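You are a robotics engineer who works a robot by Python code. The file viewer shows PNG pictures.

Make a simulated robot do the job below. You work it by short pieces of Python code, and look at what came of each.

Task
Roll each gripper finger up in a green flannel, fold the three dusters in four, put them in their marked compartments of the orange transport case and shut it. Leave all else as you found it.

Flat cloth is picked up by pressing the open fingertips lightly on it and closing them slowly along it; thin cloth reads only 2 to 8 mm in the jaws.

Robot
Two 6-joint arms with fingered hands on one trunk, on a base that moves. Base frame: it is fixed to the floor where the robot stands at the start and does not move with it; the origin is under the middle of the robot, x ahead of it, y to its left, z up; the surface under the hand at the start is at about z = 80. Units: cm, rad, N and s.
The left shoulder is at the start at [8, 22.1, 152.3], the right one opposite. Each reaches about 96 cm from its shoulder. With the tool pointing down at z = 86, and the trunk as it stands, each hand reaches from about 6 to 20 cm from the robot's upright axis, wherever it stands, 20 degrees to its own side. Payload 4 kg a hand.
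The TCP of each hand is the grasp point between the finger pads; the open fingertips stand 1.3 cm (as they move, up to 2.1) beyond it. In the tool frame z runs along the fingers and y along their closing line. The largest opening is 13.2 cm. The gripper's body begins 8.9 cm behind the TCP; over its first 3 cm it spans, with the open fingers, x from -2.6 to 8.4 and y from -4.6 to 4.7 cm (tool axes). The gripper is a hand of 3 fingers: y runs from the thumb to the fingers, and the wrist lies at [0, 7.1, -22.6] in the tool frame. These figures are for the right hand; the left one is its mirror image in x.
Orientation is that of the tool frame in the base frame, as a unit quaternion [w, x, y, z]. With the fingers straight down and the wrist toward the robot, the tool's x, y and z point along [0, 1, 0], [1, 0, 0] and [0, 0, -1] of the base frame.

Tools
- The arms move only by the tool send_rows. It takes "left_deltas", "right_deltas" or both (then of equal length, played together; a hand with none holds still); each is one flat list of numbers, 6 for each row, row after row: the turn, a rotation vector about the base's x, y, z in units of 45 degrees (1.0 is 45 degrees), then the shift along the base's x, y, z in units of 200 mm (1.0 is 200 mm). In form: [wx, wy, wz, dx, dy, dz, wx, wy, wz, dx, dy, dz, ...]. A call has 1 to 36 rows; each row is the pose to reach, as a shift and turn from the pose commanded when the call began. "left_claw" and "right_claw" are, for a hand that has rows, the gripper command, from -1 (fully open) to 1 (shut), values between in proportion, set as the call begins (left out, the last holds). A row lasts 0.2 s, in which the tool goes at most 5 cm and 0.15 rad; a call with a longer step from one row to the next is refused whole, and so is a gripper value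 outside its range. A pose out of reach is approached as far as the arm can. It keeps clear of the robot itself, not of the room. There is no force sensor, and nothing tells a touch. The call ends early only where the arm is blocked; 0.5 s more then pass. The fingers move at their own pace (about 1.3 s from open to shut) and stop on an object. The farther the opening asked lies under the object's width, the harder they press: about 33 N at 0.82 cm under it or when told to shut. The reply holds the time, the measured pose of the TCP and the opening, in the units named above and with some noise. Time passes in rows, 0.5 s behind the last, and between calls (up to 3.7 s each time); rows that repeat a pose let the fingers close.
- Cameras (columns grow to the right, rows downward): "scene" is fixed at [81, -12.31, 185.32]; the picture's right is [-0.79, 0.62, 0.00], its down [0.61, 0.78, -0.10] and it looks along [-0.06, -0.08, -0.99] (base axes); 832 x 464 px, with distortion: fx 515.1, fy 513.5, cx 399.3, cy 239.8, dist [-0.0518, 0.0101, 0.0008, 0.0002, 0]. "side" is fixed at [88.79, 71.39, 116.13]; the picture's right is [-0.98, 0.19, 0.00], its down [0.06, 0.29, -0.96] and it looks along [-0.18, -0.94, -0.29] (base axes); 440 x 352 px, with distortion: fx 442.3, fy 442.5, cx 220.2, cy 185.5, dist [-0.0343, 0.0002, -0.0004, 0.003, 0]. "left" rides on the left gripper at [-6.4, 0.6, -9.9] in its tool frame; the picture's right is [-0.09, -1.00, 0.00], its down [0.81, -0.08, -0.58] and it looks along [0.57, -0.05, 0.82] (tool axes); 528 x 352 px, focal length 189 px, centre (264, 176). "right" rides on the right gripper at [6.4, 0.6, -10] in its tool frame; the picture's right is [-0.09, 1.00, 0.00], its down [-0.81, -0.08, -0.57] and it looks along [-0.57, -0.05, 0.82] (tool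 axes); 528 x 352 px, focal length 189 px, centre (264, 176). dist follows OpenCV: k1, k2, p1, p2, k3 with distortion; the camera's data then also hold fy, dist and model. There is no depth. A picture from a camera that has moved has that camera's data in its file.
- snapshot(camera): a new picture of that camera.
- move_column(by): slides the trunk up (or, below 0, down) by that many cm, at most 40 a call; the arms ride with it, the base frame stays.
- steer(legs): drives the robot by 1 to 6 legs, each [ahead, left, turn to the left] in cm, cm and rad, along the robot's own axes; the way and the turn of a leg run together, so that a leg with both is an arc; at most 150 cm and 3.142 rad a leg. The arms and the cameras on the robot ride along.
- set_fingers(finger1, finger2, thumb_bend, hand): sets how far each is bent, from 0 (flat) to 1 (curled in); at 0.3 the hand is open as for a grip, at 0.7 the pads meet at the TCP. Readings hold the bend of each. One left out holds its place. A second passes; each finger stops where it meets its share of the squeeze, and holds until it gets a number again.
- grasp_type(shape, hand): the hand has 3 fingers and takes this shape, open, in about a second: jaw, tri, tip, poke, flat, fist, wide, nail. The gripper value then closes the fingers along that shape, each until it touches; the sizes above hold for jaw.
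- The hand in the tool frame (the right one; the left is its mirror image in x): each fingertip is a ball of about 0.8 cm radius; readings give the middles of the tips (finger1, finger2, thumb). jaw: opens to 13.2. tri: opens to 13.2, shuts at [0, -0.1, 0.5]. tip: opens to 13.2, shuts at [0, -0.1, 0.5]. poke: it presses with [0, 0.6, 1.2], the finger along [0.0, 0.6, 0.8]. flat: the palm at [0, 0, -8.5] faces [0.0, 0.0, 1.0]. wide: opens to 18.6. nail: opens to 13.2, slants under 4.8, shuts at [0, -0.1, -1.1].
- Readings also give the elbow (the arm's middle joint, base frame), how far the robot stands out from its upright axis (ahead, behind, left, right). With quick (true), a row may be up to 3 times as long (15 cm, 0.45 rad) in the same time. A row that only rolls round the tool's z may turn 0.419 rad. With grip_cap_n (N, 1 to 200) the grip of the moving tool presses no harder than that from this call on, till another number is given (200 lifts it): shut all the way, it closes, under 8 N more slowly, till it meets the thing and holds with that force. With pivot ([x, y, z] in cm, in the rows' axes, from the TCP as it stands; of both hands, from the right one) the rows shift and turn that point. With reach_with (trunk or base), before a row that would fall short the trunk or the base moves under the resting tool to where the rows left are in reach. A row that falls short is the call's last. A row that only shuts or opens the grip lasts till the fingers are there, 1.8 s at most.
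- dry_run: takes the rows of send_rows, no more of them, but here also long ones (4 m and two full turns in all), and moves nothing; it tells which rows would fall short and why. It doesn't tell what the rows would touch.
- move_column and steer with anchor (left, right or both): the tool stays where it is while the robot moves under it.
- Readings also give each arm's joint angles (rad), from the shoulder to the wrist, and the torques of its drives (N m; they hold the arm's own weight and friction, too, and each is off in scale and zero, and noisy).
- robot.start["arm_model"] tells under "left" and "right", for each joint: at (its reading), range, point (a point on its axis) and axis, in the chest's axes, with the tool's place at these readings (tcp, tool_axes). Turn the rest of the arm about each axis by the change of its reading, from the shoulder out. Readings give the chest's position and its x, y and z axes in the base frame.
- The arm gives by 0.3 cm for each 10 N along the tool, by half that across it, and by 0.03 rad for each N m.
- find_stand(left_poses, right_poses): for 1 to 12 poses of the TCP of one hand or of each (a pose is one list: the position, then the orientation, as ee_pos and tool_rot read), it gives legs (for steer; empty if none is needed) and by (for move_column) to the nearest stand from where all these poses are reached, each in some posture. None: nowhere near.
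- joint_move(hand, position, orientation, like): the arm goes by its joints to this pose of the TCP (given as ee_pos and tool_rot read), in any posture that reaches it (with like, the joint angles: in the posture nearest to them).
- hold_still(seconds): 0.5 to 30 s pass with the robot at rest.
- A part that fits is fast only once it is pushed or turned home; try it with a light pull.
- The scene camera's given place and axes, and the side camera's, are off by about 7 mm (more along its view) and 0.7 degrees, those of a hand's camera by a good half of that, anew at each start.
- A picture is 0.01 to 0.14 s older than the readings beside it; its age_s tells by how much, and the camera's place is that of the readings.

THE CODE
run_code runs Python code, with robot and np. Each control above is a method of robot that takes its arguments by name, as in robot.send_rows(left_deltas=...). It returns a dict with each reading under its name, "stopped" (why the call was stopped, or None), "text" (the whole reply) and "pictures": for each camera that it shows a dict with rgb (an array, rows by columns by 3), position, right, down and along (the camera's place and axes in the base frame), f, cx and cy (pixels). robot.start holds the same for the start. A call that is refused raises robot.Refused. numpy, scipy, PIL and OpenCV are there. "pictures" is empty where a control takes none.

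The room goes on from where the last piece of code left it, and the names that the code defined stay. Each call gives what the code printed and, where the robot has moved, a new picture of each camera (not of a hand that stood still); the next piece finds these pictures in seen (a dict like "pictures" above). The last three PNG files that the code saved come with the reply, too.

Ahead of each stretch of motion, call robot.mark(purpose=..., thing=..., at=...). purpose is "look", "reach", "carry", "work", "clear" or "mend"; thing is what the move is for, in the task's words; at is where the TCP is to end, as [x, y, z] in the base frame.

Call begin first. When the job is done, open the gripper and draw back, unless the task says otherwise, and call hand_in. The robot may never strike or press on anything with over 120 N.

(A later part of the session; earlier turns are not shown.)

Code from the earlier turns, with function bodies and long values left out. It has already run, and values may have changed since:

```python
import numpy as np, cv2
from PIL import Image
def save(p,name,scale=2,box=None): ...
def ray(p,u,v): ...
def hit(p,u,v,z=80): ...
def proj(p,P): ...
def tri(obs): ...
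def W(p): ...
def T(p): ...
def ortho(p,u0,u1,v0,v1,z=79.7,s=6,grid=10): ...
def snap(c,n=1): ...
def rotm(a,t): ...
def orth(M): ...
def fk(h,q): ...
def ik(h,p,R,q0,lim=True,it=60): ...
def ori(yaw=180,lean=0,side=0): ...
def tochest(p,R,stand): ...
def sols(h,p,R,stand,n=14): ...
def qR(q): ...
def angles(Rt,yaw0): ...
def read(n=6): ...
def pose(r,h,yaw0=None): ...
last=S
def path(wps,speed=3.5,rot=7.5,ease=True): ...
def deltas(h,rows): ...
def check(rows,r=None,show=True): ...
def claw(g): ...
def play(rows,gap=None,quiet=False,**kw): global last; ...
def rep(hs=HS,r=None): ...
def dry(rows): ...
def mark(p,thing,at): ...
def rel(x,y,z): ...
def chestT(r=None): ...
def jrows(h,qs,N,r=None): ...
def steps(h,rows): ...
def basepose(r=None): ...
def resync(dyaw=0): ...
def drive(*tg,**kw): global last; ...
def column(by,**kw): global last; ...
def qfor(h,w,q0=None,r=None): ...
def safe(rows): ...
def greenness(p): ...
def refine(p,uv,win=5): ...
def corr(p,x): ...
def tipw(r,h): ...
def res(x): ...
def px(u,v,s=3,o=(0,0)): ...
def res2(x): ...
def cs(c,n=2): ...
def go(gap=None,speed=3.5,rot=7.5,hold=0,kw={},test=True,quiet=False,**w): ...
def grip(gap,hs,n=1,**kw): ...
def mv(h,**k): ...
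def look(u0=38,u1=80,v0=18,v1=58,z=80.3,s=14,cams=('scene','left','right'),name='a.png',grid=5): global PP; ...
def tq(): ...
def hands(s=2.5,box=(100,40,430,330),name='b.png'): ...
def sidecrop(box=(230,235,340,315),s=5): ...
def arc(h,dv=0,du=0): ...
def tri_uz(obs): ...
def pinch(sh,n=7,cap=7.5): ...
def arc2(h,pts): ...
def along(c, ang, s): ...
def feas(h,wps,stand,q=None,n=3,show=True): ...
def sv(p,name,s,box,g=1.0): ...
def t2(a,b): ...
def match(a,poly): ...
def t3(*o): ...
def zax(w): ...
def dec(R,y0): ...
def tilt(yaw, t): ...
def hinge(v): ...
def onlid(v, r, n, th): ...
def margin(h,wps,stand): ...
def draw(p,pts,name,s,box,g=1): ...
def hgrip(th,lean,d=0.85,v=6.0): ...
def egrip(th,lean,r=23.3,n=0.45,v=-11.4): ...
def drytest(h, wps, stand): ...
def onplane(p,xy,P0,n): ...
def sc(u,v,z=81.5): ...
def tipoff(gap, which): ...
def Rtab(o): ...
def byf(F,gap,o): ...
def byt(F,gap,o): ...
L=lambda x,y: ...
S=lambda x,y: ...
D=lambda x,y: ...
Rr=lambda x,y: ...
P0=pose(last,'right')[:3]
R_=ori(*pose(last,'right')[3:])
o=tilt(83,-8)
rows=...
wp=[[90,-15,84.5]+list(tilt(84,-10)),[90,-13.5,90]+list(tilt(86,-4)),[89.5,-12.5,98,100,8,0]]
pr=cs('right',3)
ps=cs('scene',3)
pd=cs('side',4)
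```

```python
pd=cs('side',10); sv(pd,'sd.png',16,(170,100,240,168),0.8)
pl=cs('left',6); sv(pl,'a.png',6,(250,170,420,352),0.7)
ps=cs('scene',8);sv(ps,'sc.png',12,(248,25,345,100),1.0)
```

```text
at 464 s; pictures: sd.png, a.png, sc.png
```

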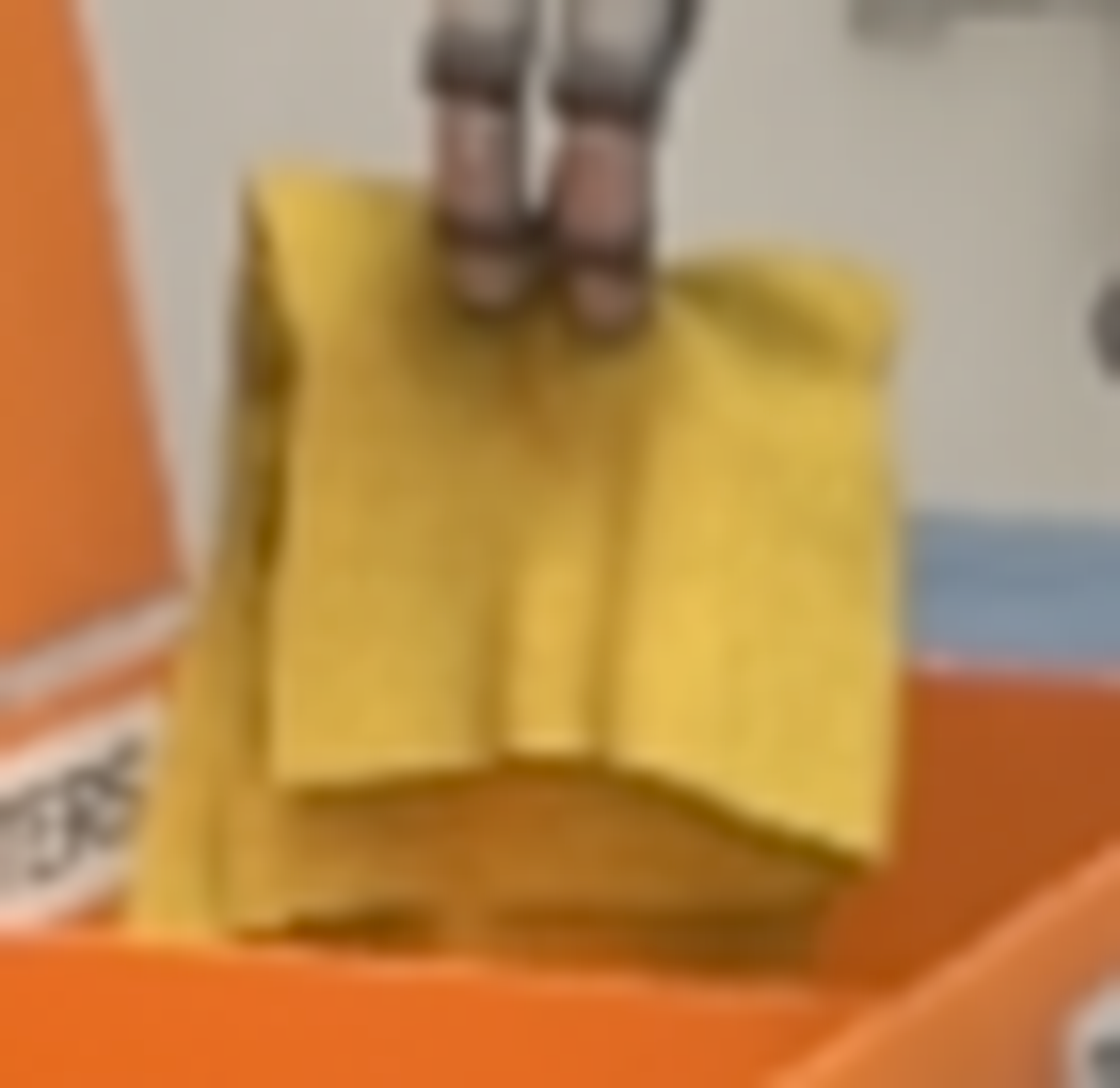

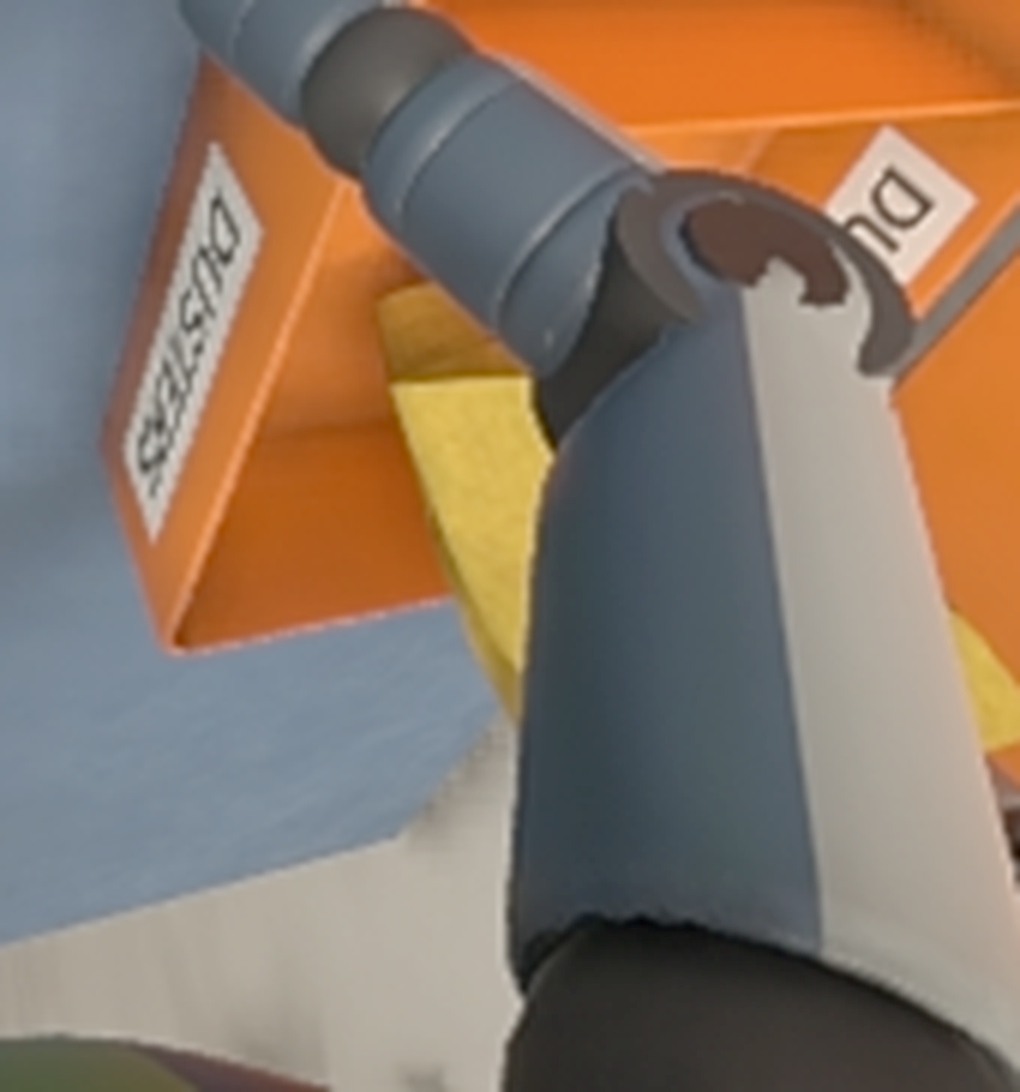

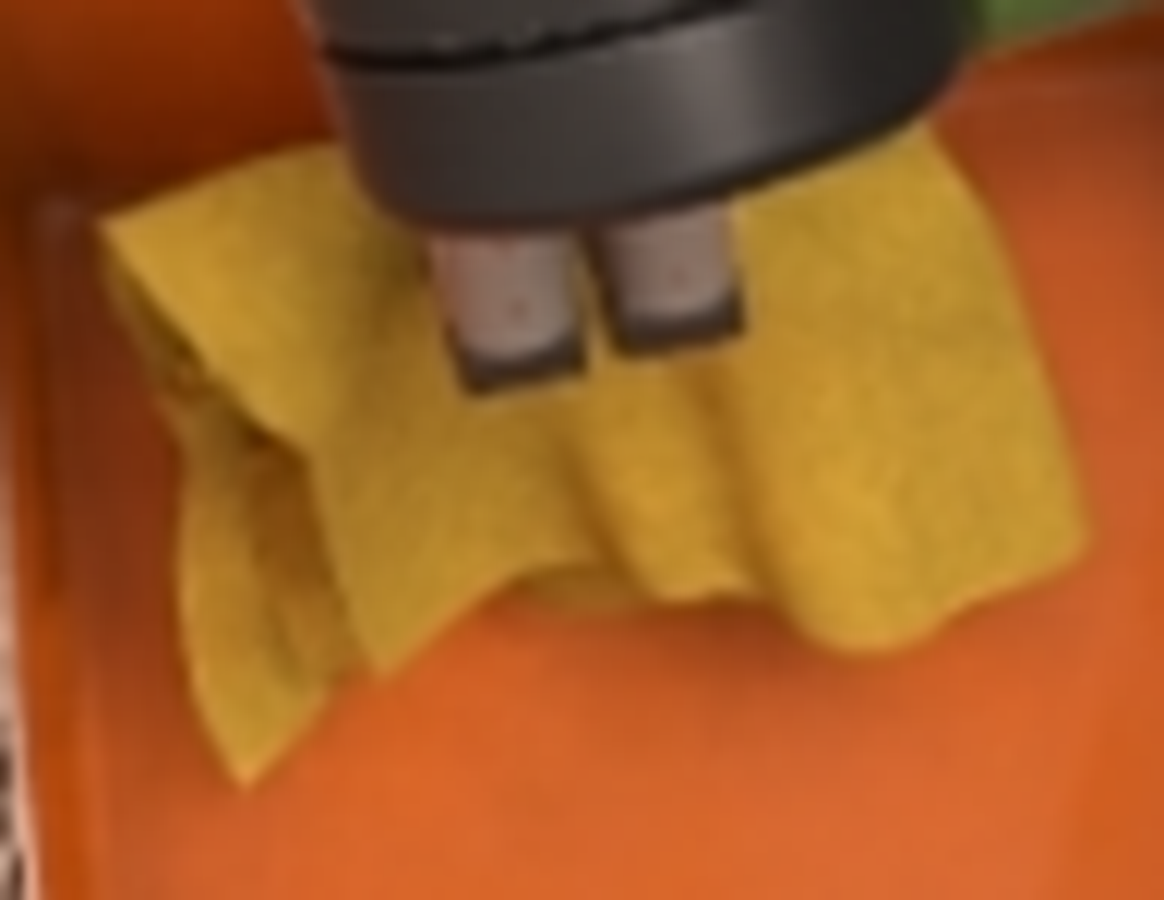

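```python
S=lambda x,y:(ps,*px(x,y,12,(248,25)));D=lambda x,y:(pd,*px(x,y,16,(170,100)));L=lambda x,y:(pl,*px(x,y,6,(250,170)))
pr=cs('right',3);Rr=lambda x,y:(pr,*px(x,y,2.2,(0,0)))
for nm,a in [('L1',(S(383,678),D(280,780))),('L2',(S(320,695),D(235,922))),('C1',(S(1085,545),D(875,860))),('C1l',(S(1085,545),L(392,382))),('farO',(S(105,222),D(255,175))),('L1mid',(S(680,600),D(550,750))),('O',(Rr(395,160),D(895,300))),('L3',(S(245,788),D(122,960))),('L3b',(S(245,788),D(115,1010))),('C2',(L(378,298),D(815,1010)))]:
    print(nm,t3(*a))
sv(pr,'b.png',2.2,(0,0,528,352),0.7)
```

```text
L1 (array([94.2 , -9.76, 88.48]), [0.05, 0.05])
L2 (array([ 95.87, -10.98,  85.33]), [0.09, 0.09])
C1 (array([ 82.75, -11.23,  87.55]), [0.02, 0.02])
C1l (array([ 82.73, -11.53,  87.07]), [0.11, 0.11])
farO (array([ 95.61, -12.29,  99.44]), [0.01, 0.01])
L1mid (array([ 89.02, -10.25,  89.33]), [0.19, 0.19])
O (array([ 84.4 , -16.94,  97.  ]), [0.11, 0.11])
L3 (array([97.5 , -9.67, 84.74]), [0.05, 0.05])
L3b (array([ 97.82, -10.11,  83.63]), [0.13, 0.13])
C2 (array([ 83.57, -10.93,  84.52]), [0.28, 0.28])
at 468 s; pictures: b.png
```

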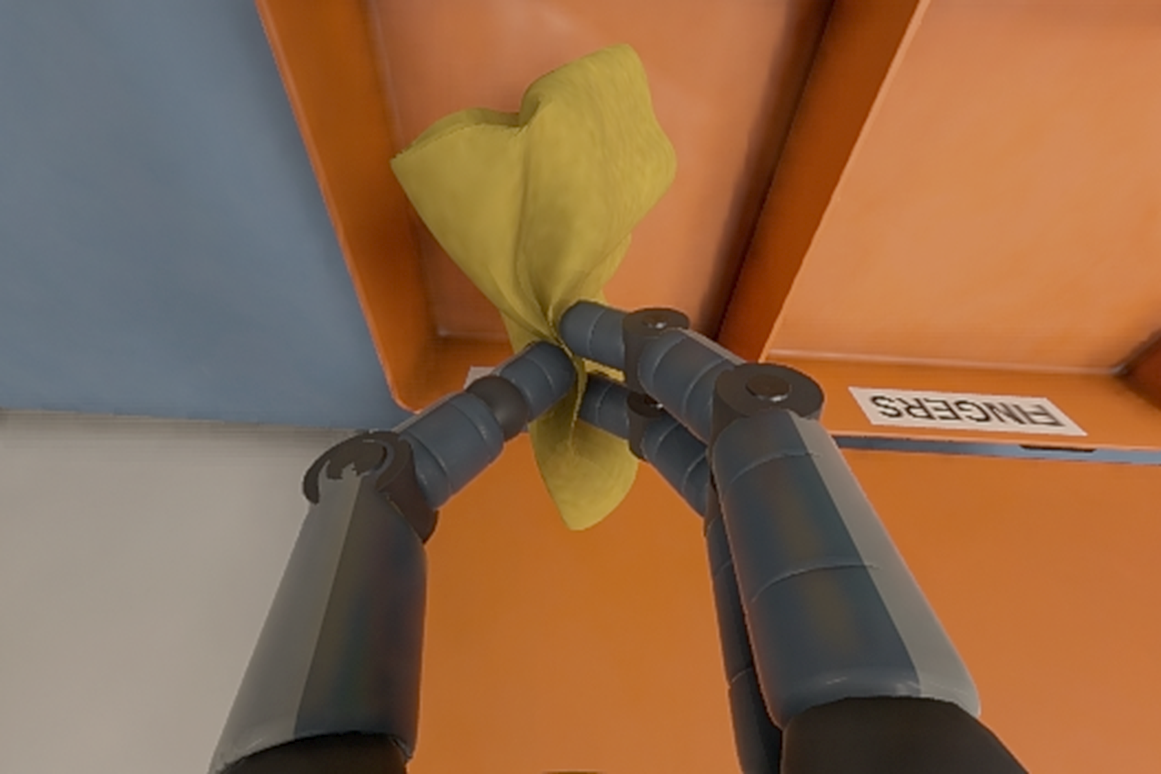

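```python
wp=[[89.3,-8.5,97.6,98,8,-6],[89.3,-7.3,96.3,97,8,-11],[89.3,-8.3,94.2,97,8,-14],[89.3,-8.5,90.6,97,7,-15]]
rows=path({'right':wp},[2,1.5,1.2,1.2],5);check(rows)
go(right=wp,speed=[2,1.5,1.2,1.2],rot=5,hold=1)
pr=cs('right',2);sv(pr,'b.png',2.2,(0,0,528,352),0.7)
ps=cs('scene',2);sv(ps,'sc.png',6,(215,0,385,140),0.8)
pd=cs('side',3); sv(pd,'sd.png',8,(150,80,270,185))
```

```text
right 10 rows; err 0.02 at 7 qmin [ -28.   35.    0.   66.  -43. -110.  -85.] qmax [ -24.   38.    0.   72.  -27. -101.  -74.] maxstep 4.0 elbow zmin 111.3 wrist umax 85.7
right at [ 89.11  -8.62  90.55  97.31   7.07 -14.77] err [-0.19 -0.12 -0.05  0.31  0.07  0.23] gap 0.0 q [ -25.   34.    0.   68.  -28. -101.  -74.]
at 474 s; pictures: scene, right, side, b.png, sc.png, sd.png
```

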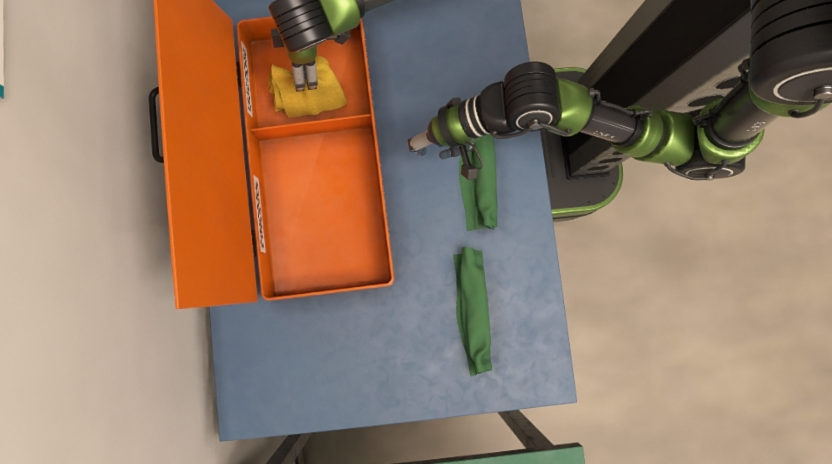

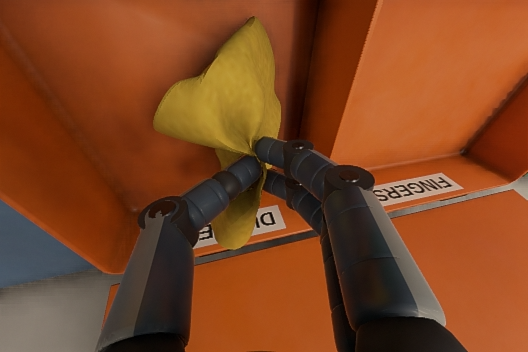

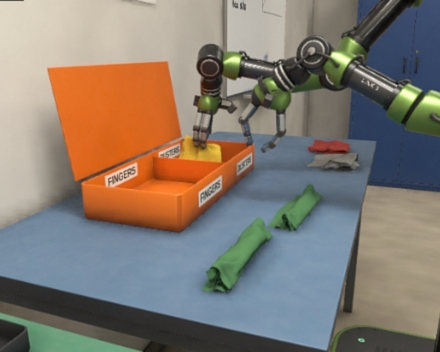

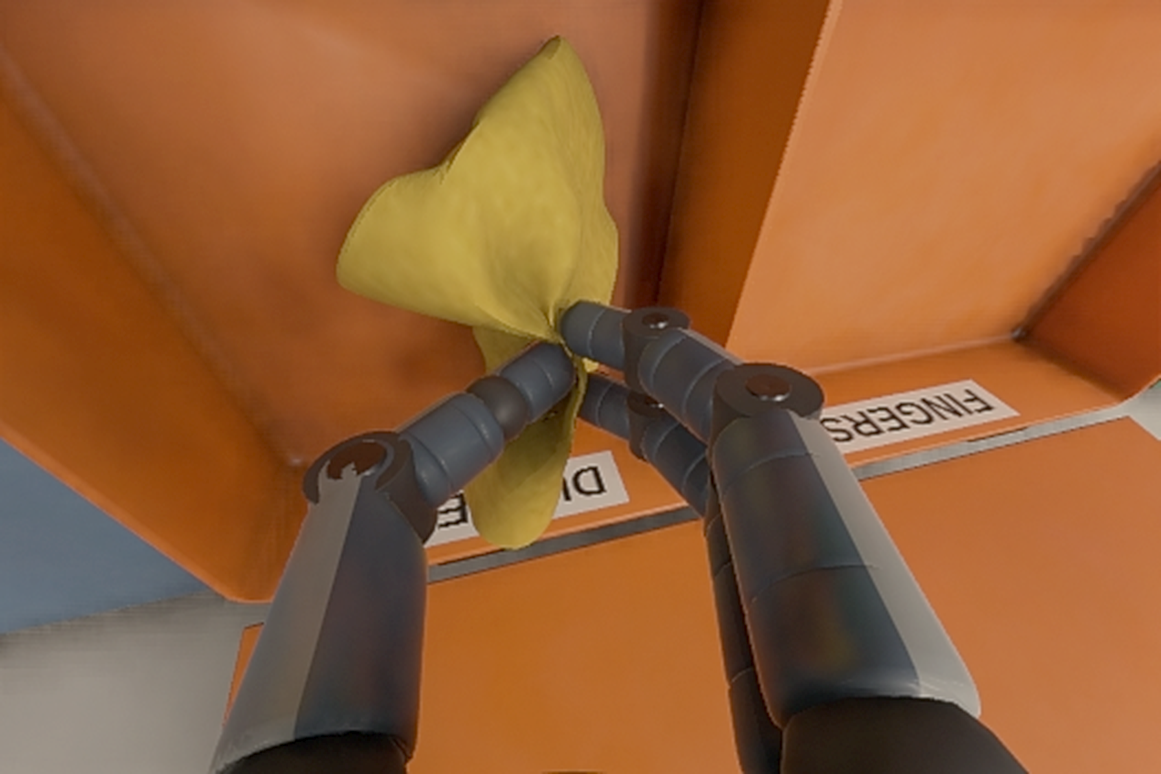

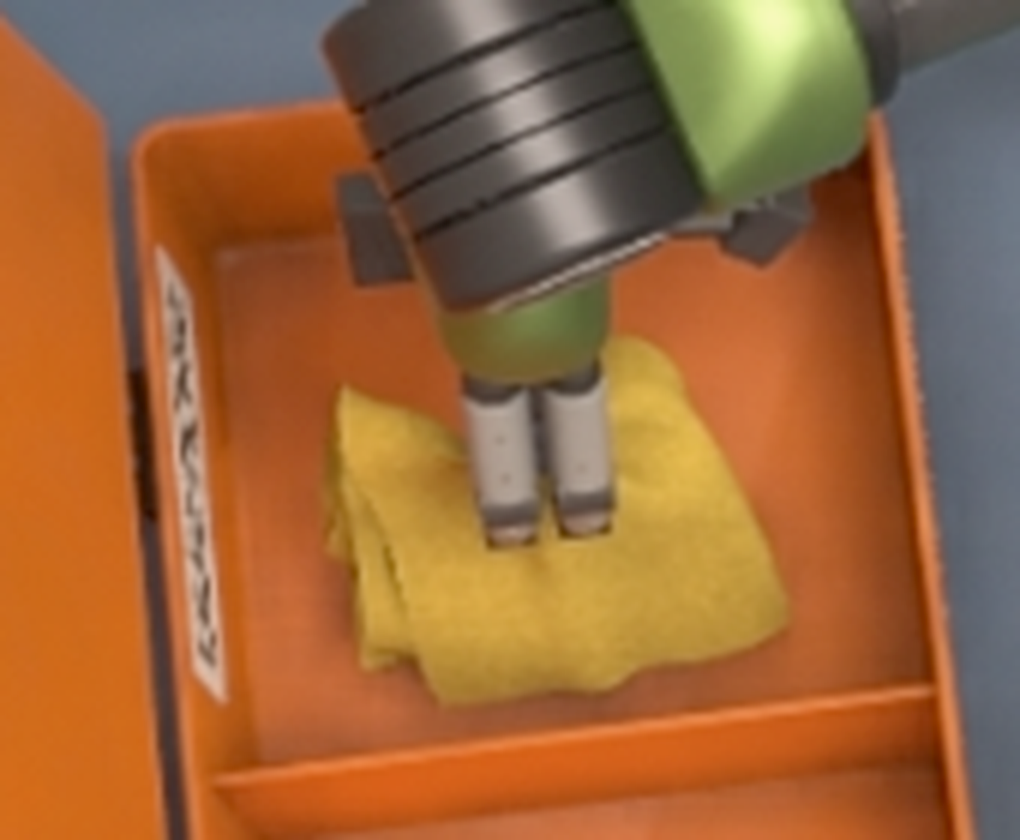

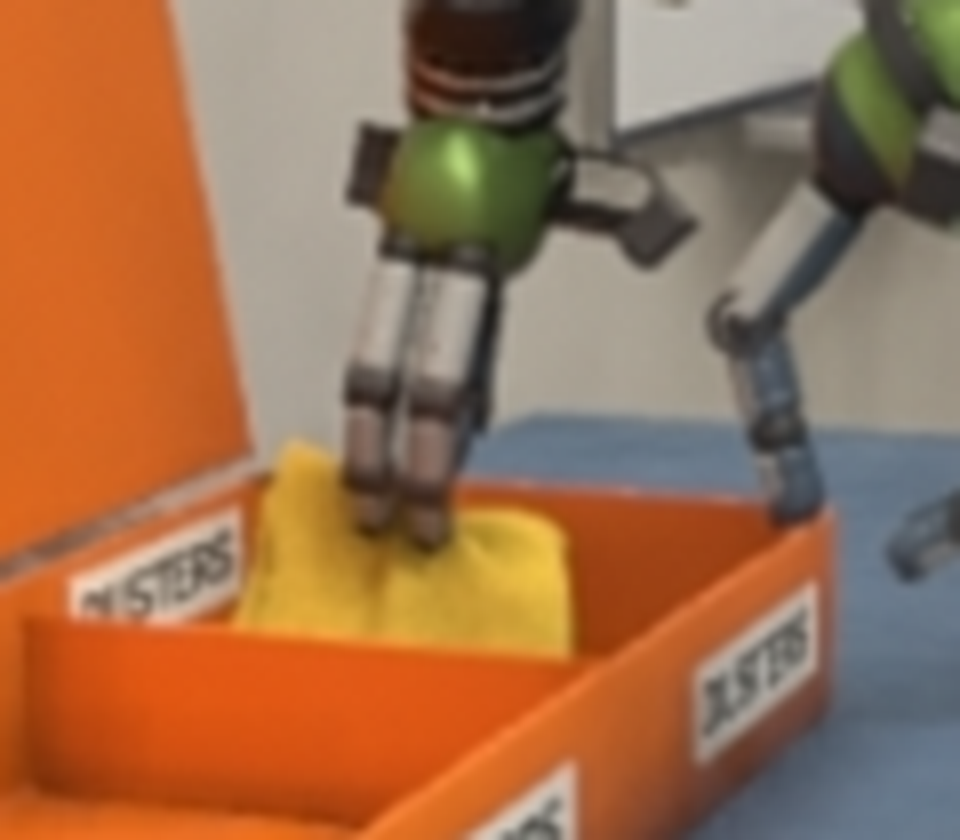

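```python
wp=[[89.4,-11.8,88.0,96,6,-16],[89.6,-14.1,85.4,95,5,-16],[89.7,-15.2,83.5,94,4,-14]]
go(right=wp,speed=1.5,hold=1);tq()
pr=cs('right',2);sv(pr,'a.png',2.2,(0,0,528,352),0.7)
mark('clear','yellow duster',[84,-12,100])
wp=[[89.7,-15.2,83.7,94,4,-13],[89.7,-15.3,85.5,94,4,-9],[89,-14.5,92,100,6,-4],[82,-14,101,140,15,0]]
go(right=wp,speed=[0.3,1.3,3,3.5],gap=2.8)
pr=cs('right',3);sv(pr,'b.png',2.2,(0,0,528,352),0.7)
ps=cs('scene',4);sv(ps,'sc.png',6,(215,0,385,140),0.8)
```

```text
right at [ 89.74 -15.26  83.5   94.33   4.04 -13.8 ] err [ 0.04 -0.06 -0.    0.33  0.04  0.2 ] gap 0.0 q [-18.  33.   0.  58. -27. -93. -75.]
tq [ 0.62  0.35  0.32 11.2   0.05  1.06  0.27] [-1.09 19.41 -0.35  3.74 -0.38  0.02  0.17]
tips [-1.18  1.87  0.55  1.24  1.93  0.58 -0.01 -2.02  0.39] [ 1.23  0.33  0.48 -1.15  0.28  0.53  0.02 -1.    0.43]
right at [ 81.87 -13.89 101.06 140.13  15.13   0.35] err [-0.13  0.11  0.06  0.13  0.13  0.35] gap 2.9 q [ -30.   16.    0.  109.  -45.  -92. -122.]
at 480 s; pictures: scene, right, side, a.png, b.png, sc.png
```

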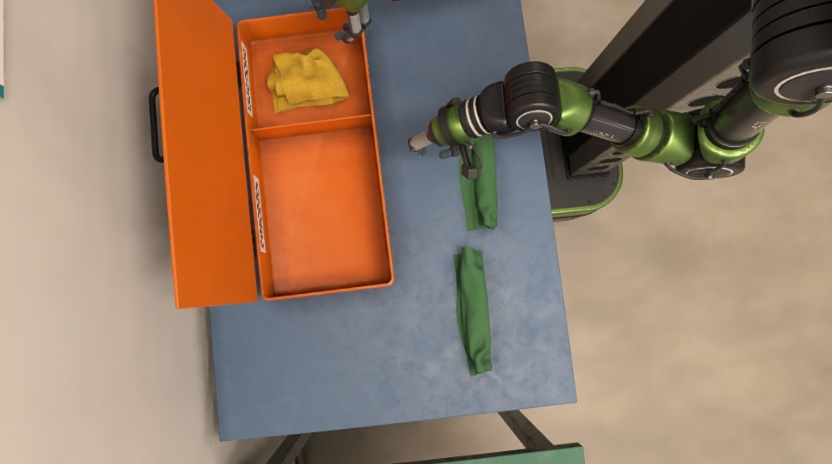

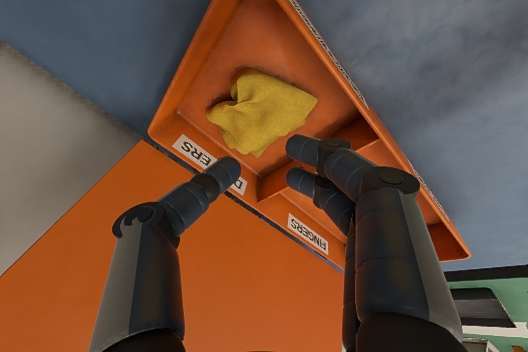

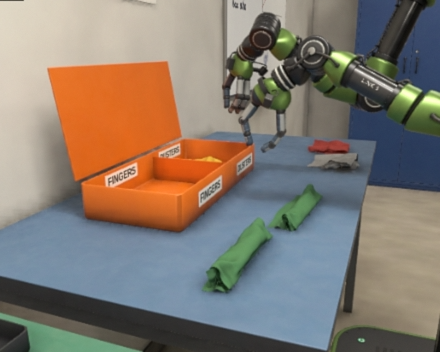

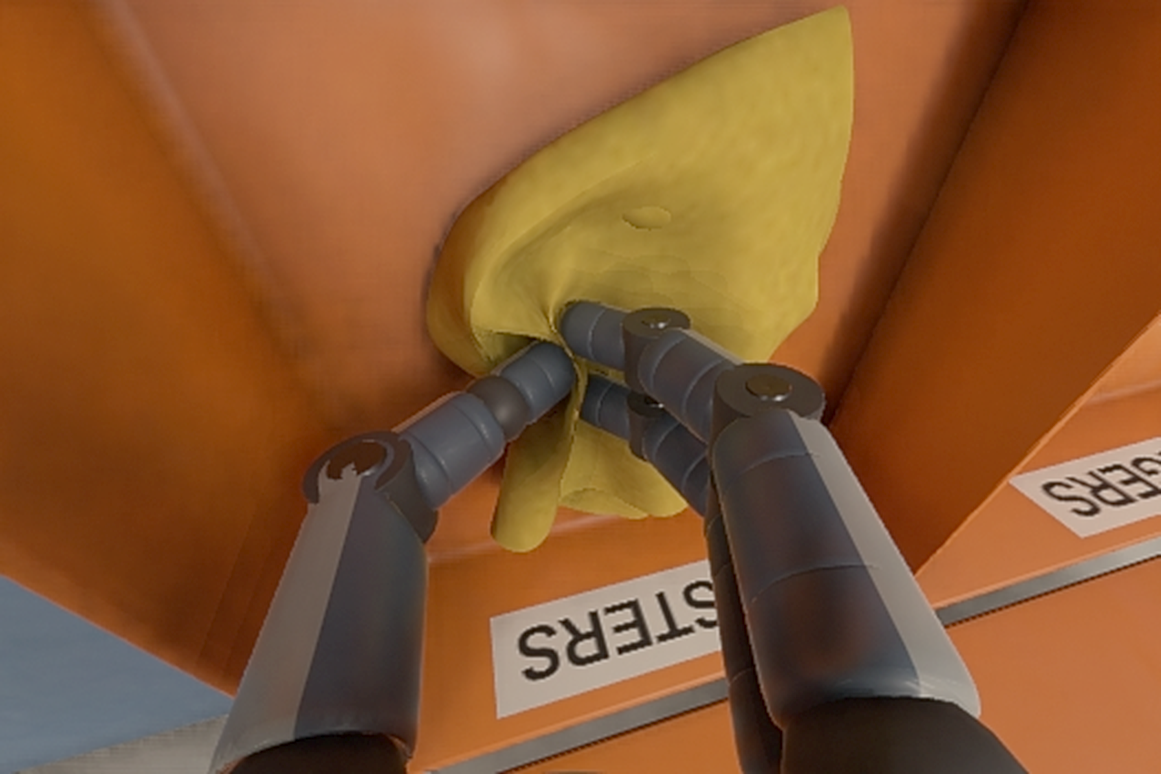

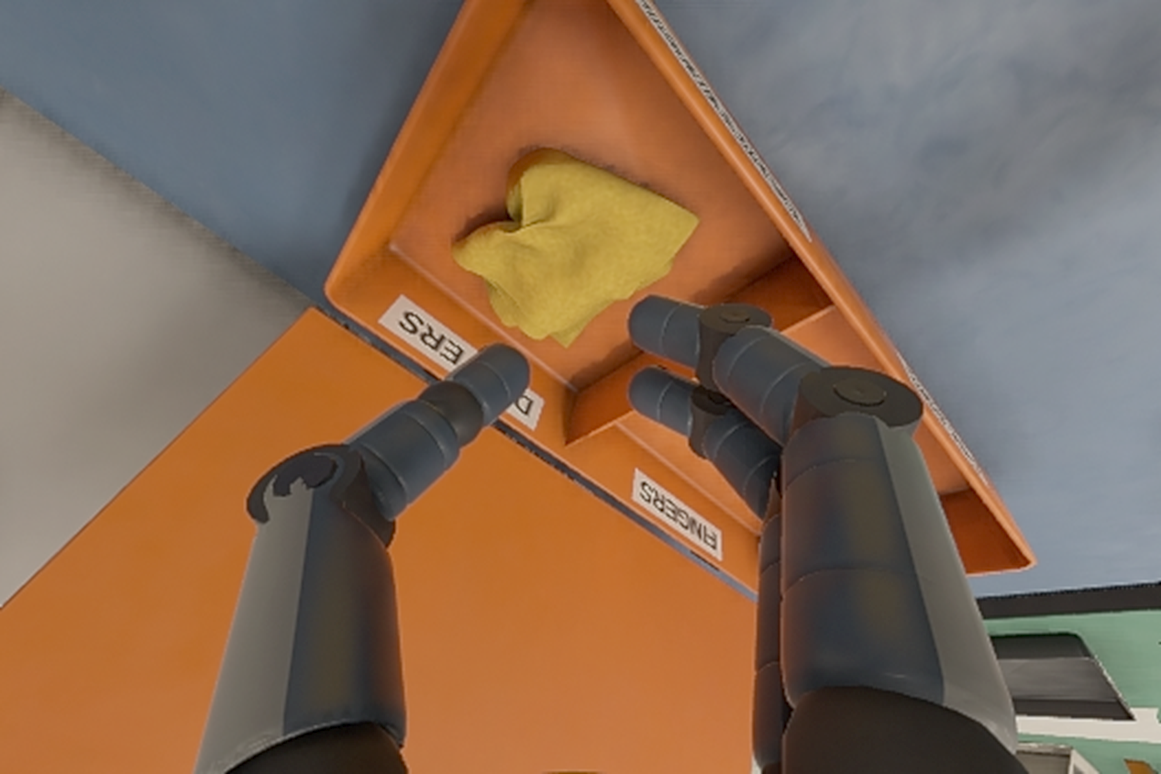

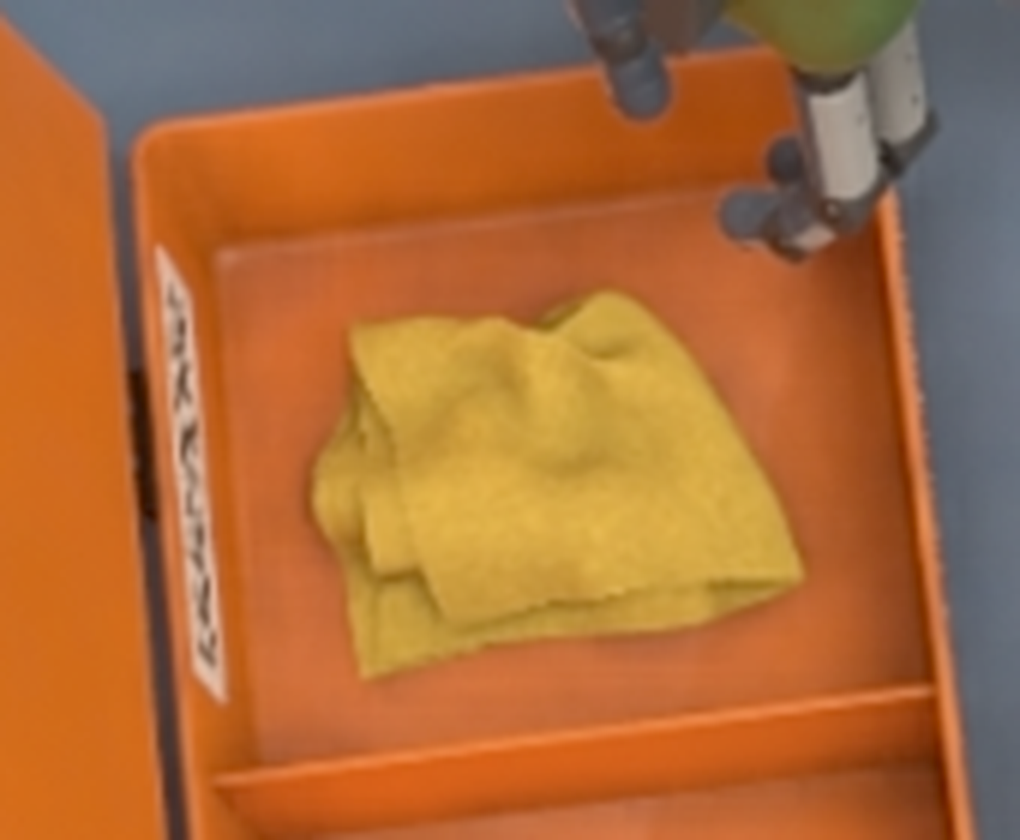

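```python
ps=cs('scene',8);pr=cs('right',6);pd=cs('side',6)
sv(ps,'sc.png',11,(255,40,355,122),1.2)
sv(pr,'b.png',8,(195,55,330,170),0.8)
Image.fromarray(np.hstack([ortho(ps,76,103,-25,1,82,22,2),ortho(pr,76,103,-25,1,82,22,2)])).save('a.png')
```

```text
at 480 s; pictures: sc.png, b.png, a.png
```

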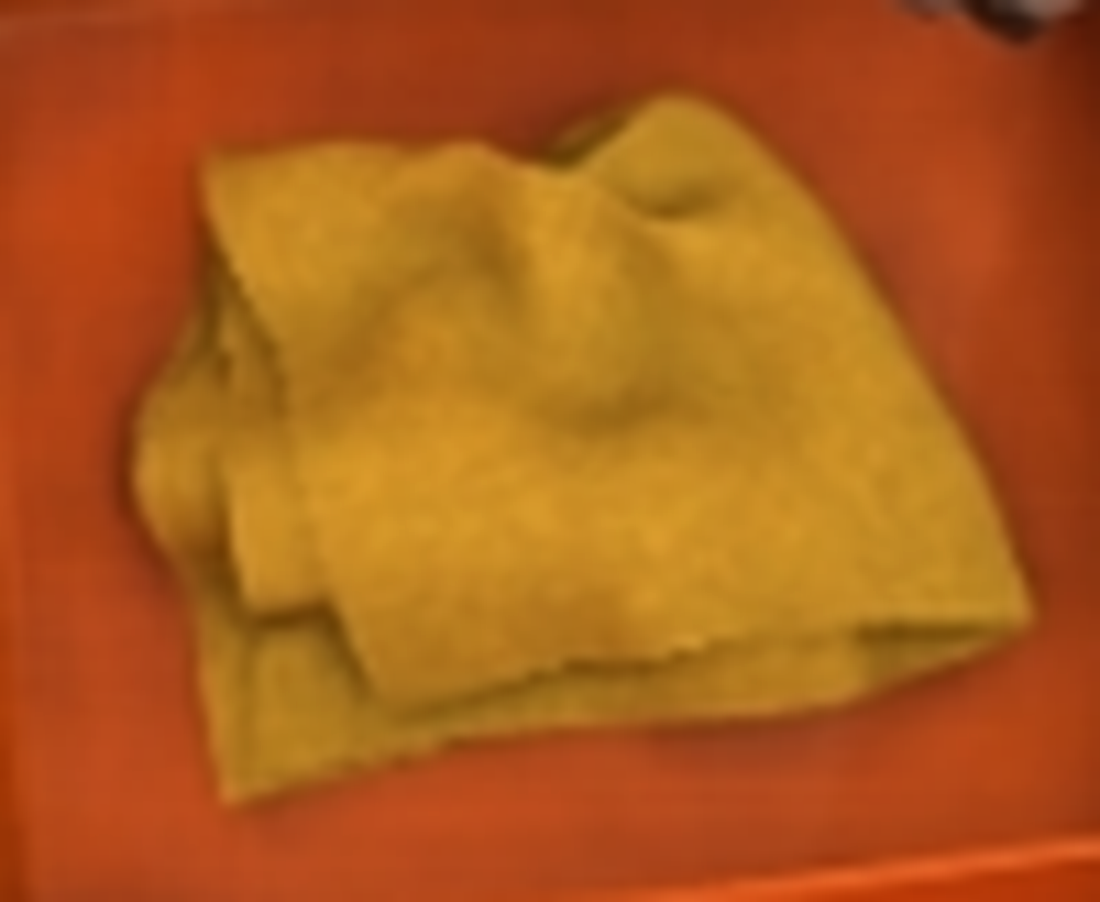

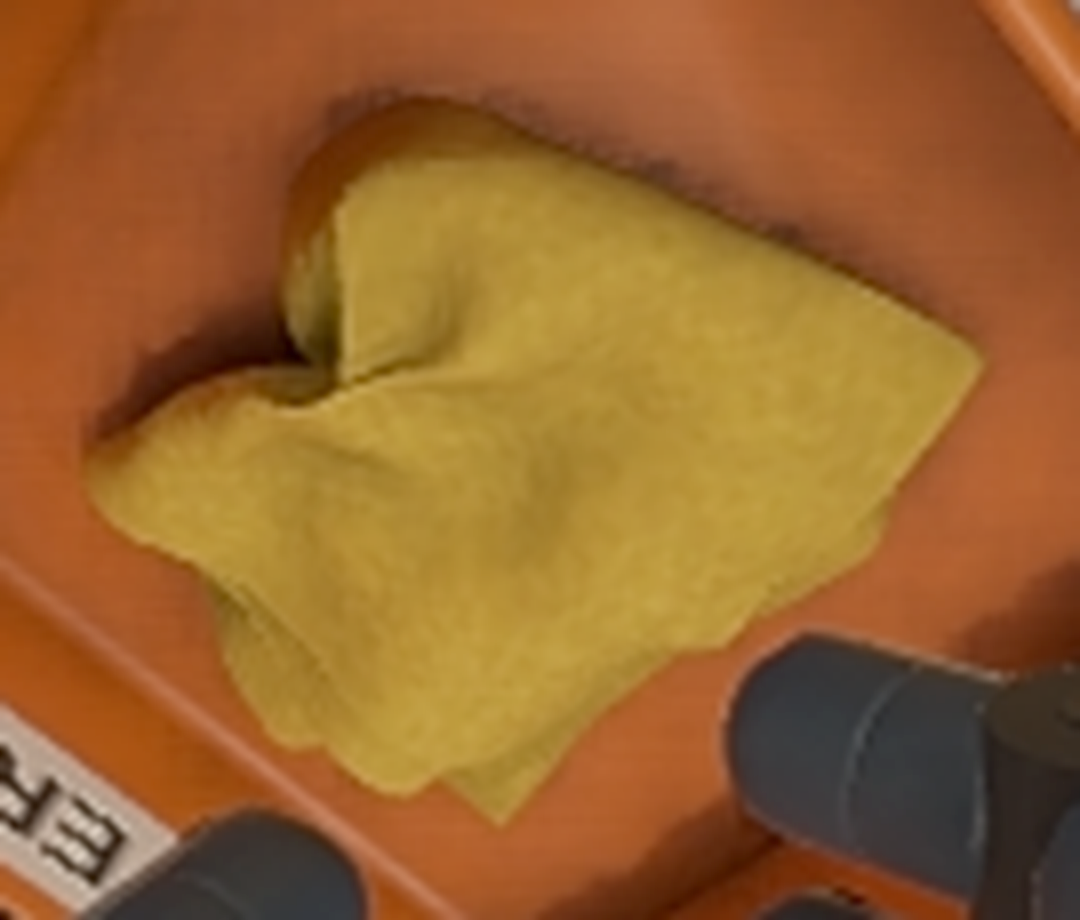

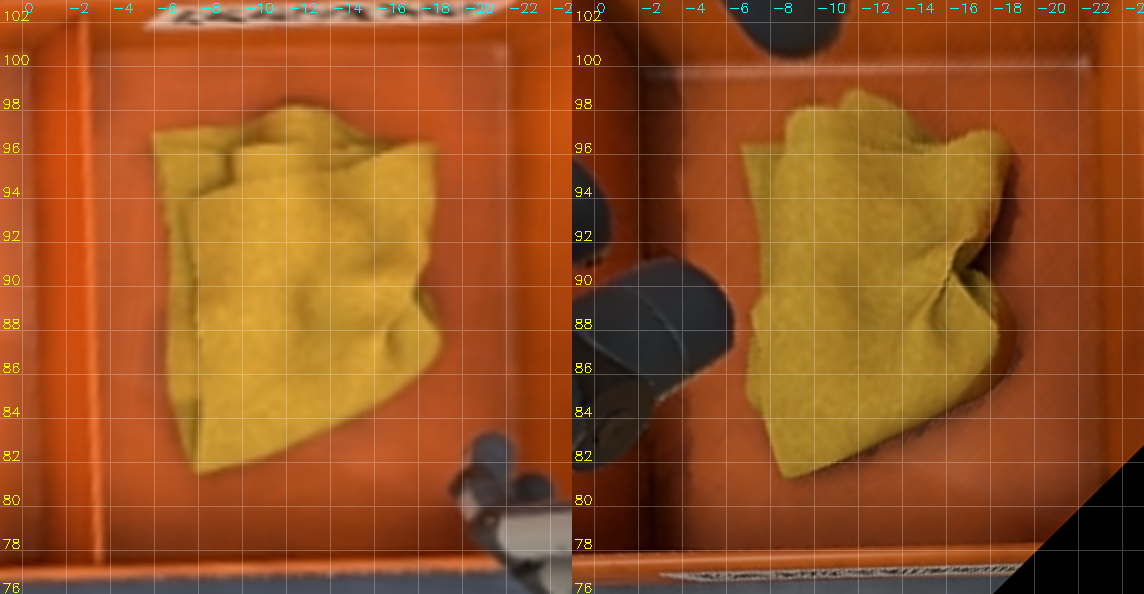

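```python
S=lambda x,y:(ps,*px(x,y,11,(255,40)));Rr=lambda x,y:(pr,*px(x,y,8,(195,55)));D=lambda x,y:(pd,*px(x,y,14,(170,135)))
for nm,a in [('farO',(S(205,160),Rr(92,470))),('kink',(S(545,165),Rr(335,390))),('kink2',(S(480,143),Rr(290,405))),('dimple',(S(680,215),Rr(450,345))),('Otop',(S(660,95),Rr(338,208))),('C1',(S(1030,615),Rr(982,362))),('L1',(S(385,705),Rr(400,795))),('L3',(S(225,800),Rr(502,825))),('wave',(S(135,450),Rr(290,745)))]:
    print(nm,t3(*a))
sv(pd,'sd.png',14,(170,135,250,180),0.8)
```

```text
farO (array([ 96.46, -18.72,  81.87]), [0.02, 0.02])
kink (array([ 89.51, -16.53,  84.51]), [0.14, 0.14])
kink2 (array([ 90.58, -17.  ,  84.43]), [0.29, 0.29])
dimple (array([ 87.27, -15.54,  84.25]), [0.04, 0.04])
Otop (array([ 87.5 , -18.33,  83.37]), [0.04, 0.04])
C1 (array([81.59, -8.33, 81.12]), [0.04, 0.04])
L1 (array([94.94, -8.4 , 83.17]), [1.79, 1.79])
L3 (array([97.11, -6.29, 81.1 ]), [0.01, 0.01])
wave (array([ 97.6 , -12.08,  83.62]), [0.26, 0.26])
at 480 s; pictures: sd.png
```

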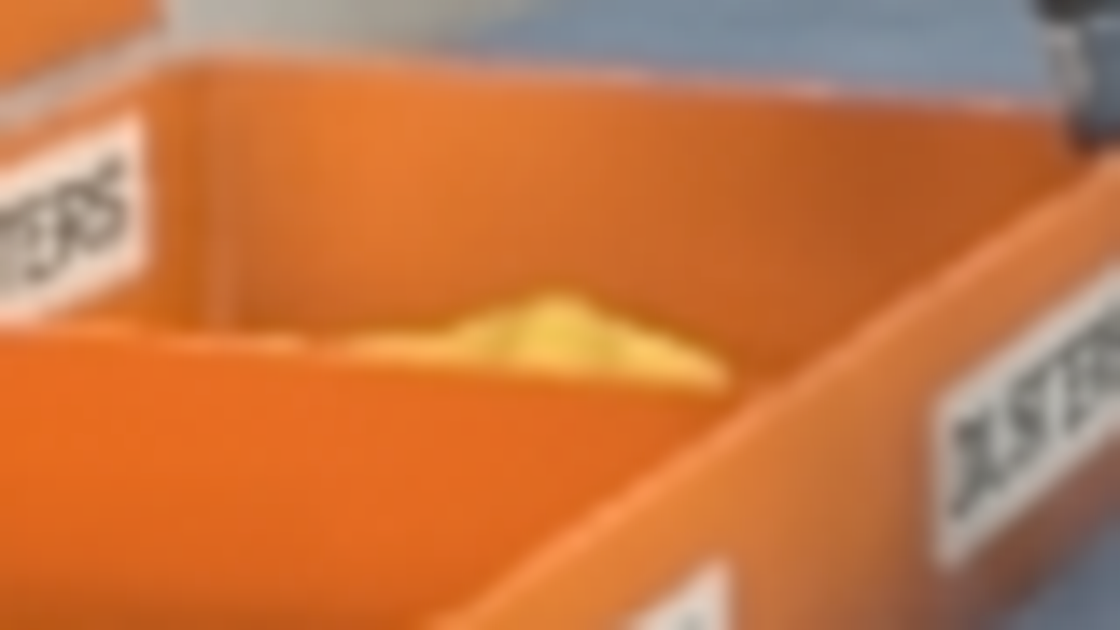

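```python
mark('reach','grey duster',[52,-40,86])
drive((10,-40))
for s in (10,13,16,20):
  for d in (4.5,5):
    L_=[[56,-30,97,-180,10,s],[54,-40+d,90,-180,10,s]];R_2=[[58,-50,99,170,10,-s],[54,-40-d,90,180,10,-s]]
    rows=path({'left':L_,'right':R_2},4,8)
    t=robot.dry_run(**{h+'_deltas':deltas(h,rows[h][:36]) for h in rows})['text'];print(s,d,t[:230].replace('\n',' | '))
check(rows)
hands(s=1.6,box=(0,0,528,352))
```

```text
[[-14.129575857491188, -30.551115909823626, -0.0007413483941683952]] None base [ 10.27 -40.59   0.16]
left at [  52.55  -22.19   95.41 -175.22   15.16   -0.29] err [0. 0. 0. 0. 0. 0.] gap 2.15 q [ -11.  -22.    0.  138.  -14.  -63. -163.]
right at [ 67.87 -44.76 101.04 140.19  15.4   -0.05] err [0. 0. 0. 0. 0. 0.] gap 2.9 q [ -30.   16.    0.  109.  -45.  -92. -122.]
10 4.5 every row is in reach | left fingertips at the last pose, as now bent (base frame): [[26.0, -56.9, 89.1], [24.7, -59.0, 89.4], [28.7, -59.9, 90.0]] | right fingertips at the last pose, as now bent (base frame): [[19.7, -66.1, 88.9], [
10 5 every row is in reach | left fingertips at the last pose, as now bent (base frame): [[26.2, -56.5, 89.1], [25.0, -58.5, 89.4], [28.9, -59.4, 90.0]] | right fingertips at the last pose, as now bent (base frame): [[19.4, -66.5, 88.9], [
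13 4.5 every row is in reach | left fingertips at the last pose, as now bent (base frame): [[25.9, -57.0, 89.0], [24.7, -59.0, 89.5], [28.7, -59.9, 90.0]] | right fingertips at the last pose, as now bent (base frame): [[19.7, -66.0, 88.8], [
13 5 every row is in reach | left fingertips at the last pose, as now bent (base frame): [[26.2, -56.6, 89.0], [25.0, -58.6, 89.5], [28.9, -59.4, 90.0]] | right fingertips at the last pose, as now bent (base frame): [[19.4, -66.5, 88.8], [
16 4.5 every row is in reach | left fingertips at the last pose, as now bent (base frame): [[25.9, -57.0, 89.0], [24.7, -59.0, 89.5], [28.6, -59.9, 90.0]] | right fingertips at the last pose, as now bent (base frame): [[19.8, -66.0, 88.8], [
16 5 every row is in reach | left fingertips at the last pose, as now bent (base frame): [[26.2, -56.6, 89.0], [25.0, -58.6, 89.5], [28.9, -59.4, 90.0]] | right fingertips at the last pose, as now bent (base frame): [[19.5, -66.4, 88.8], [
20 4.5 every row is in reach | left fingertips at the last pose, as now bent (base frame): [[25.9, -57.1, 88.9], [24.7, -59.0, 89.6], [28.6, -59.9, 90.0]] | right fingertips at the last pose, as now bent (base frame): [[19.8, -65.9, 88.7], [
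20 5 every row is in reach | left fingertips at the last pose, as now bent (base frame): [[26.1, -56.7, 88.9], [24.9, -58.6, 89.6], [28.9, -59.4, 90.0]] | right fingertips at the last pose, as now bent (base frame): [[19.5, -66.3, 88.7], [
left 9 rows; err 0.0 at 7 qmin [ -20.  -19.    0.  124.   -9.  -68. -166.] qmax [  -6.  -12.    0.  137.    7.  -55. -150.] maxstep 7.0 elbow zmin 102.7 wrist umax 45.1
right 9 rows; err 0.01 at 1 qmin [ -28.  -16.    0.  112.  -39.  -90. -151.] qmax [ -13.   14.    0.  131.   -2.  -55. -125.] maxstep 11.0 elbow zmin 102.5 wrist umax 55.5
wrist dist min 24.4
at 482 s; pictures: scene, right, left, side, b.png
```

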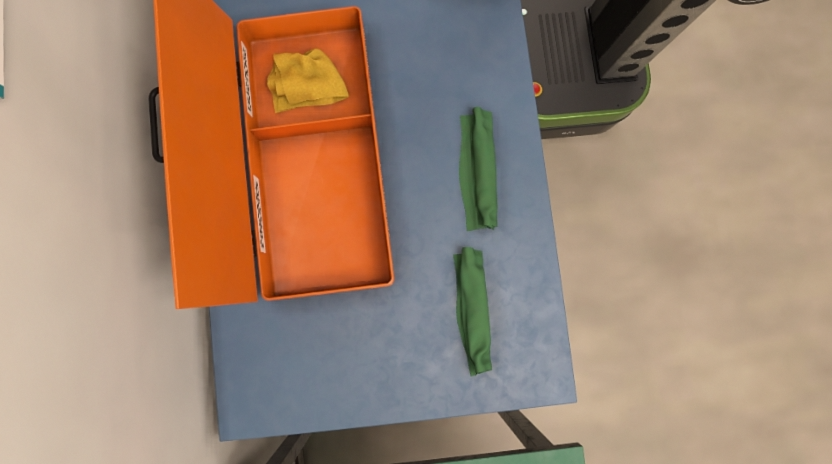

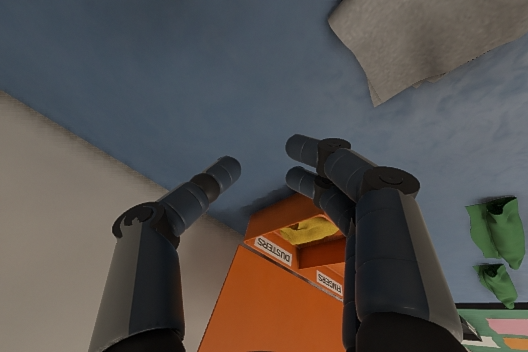

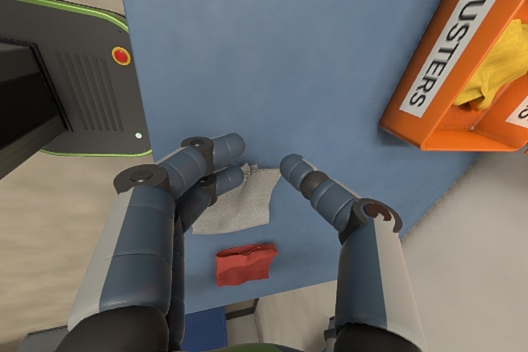

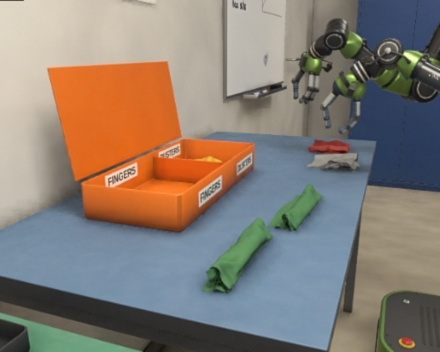

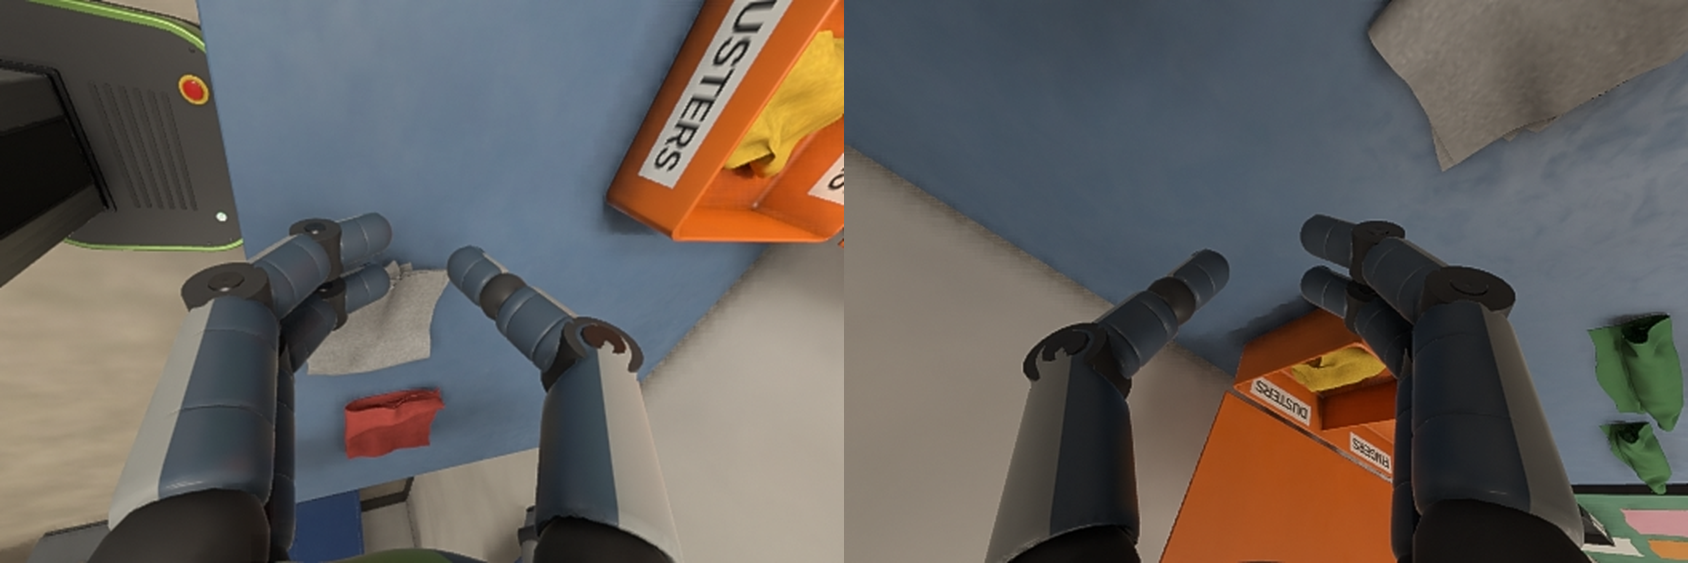

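```python
pl=cs('left',6);pr=cs('right',6);pd=cs('side',10)
sv(pl,'a.png',8,(175,145,305,300),1.0)
sv(pd,'sd.png',16,(300,132,368,176),1.0)
Image.fromarray(np.hstack([ortho(pl,42,70,-54,-26,81.5,20,2),ortho(pr,42,70,-54,-26,81.5,20,2)])).save('b.png')
```

```text
at 482 s; pictures: a.png, sd.png, b.png
```

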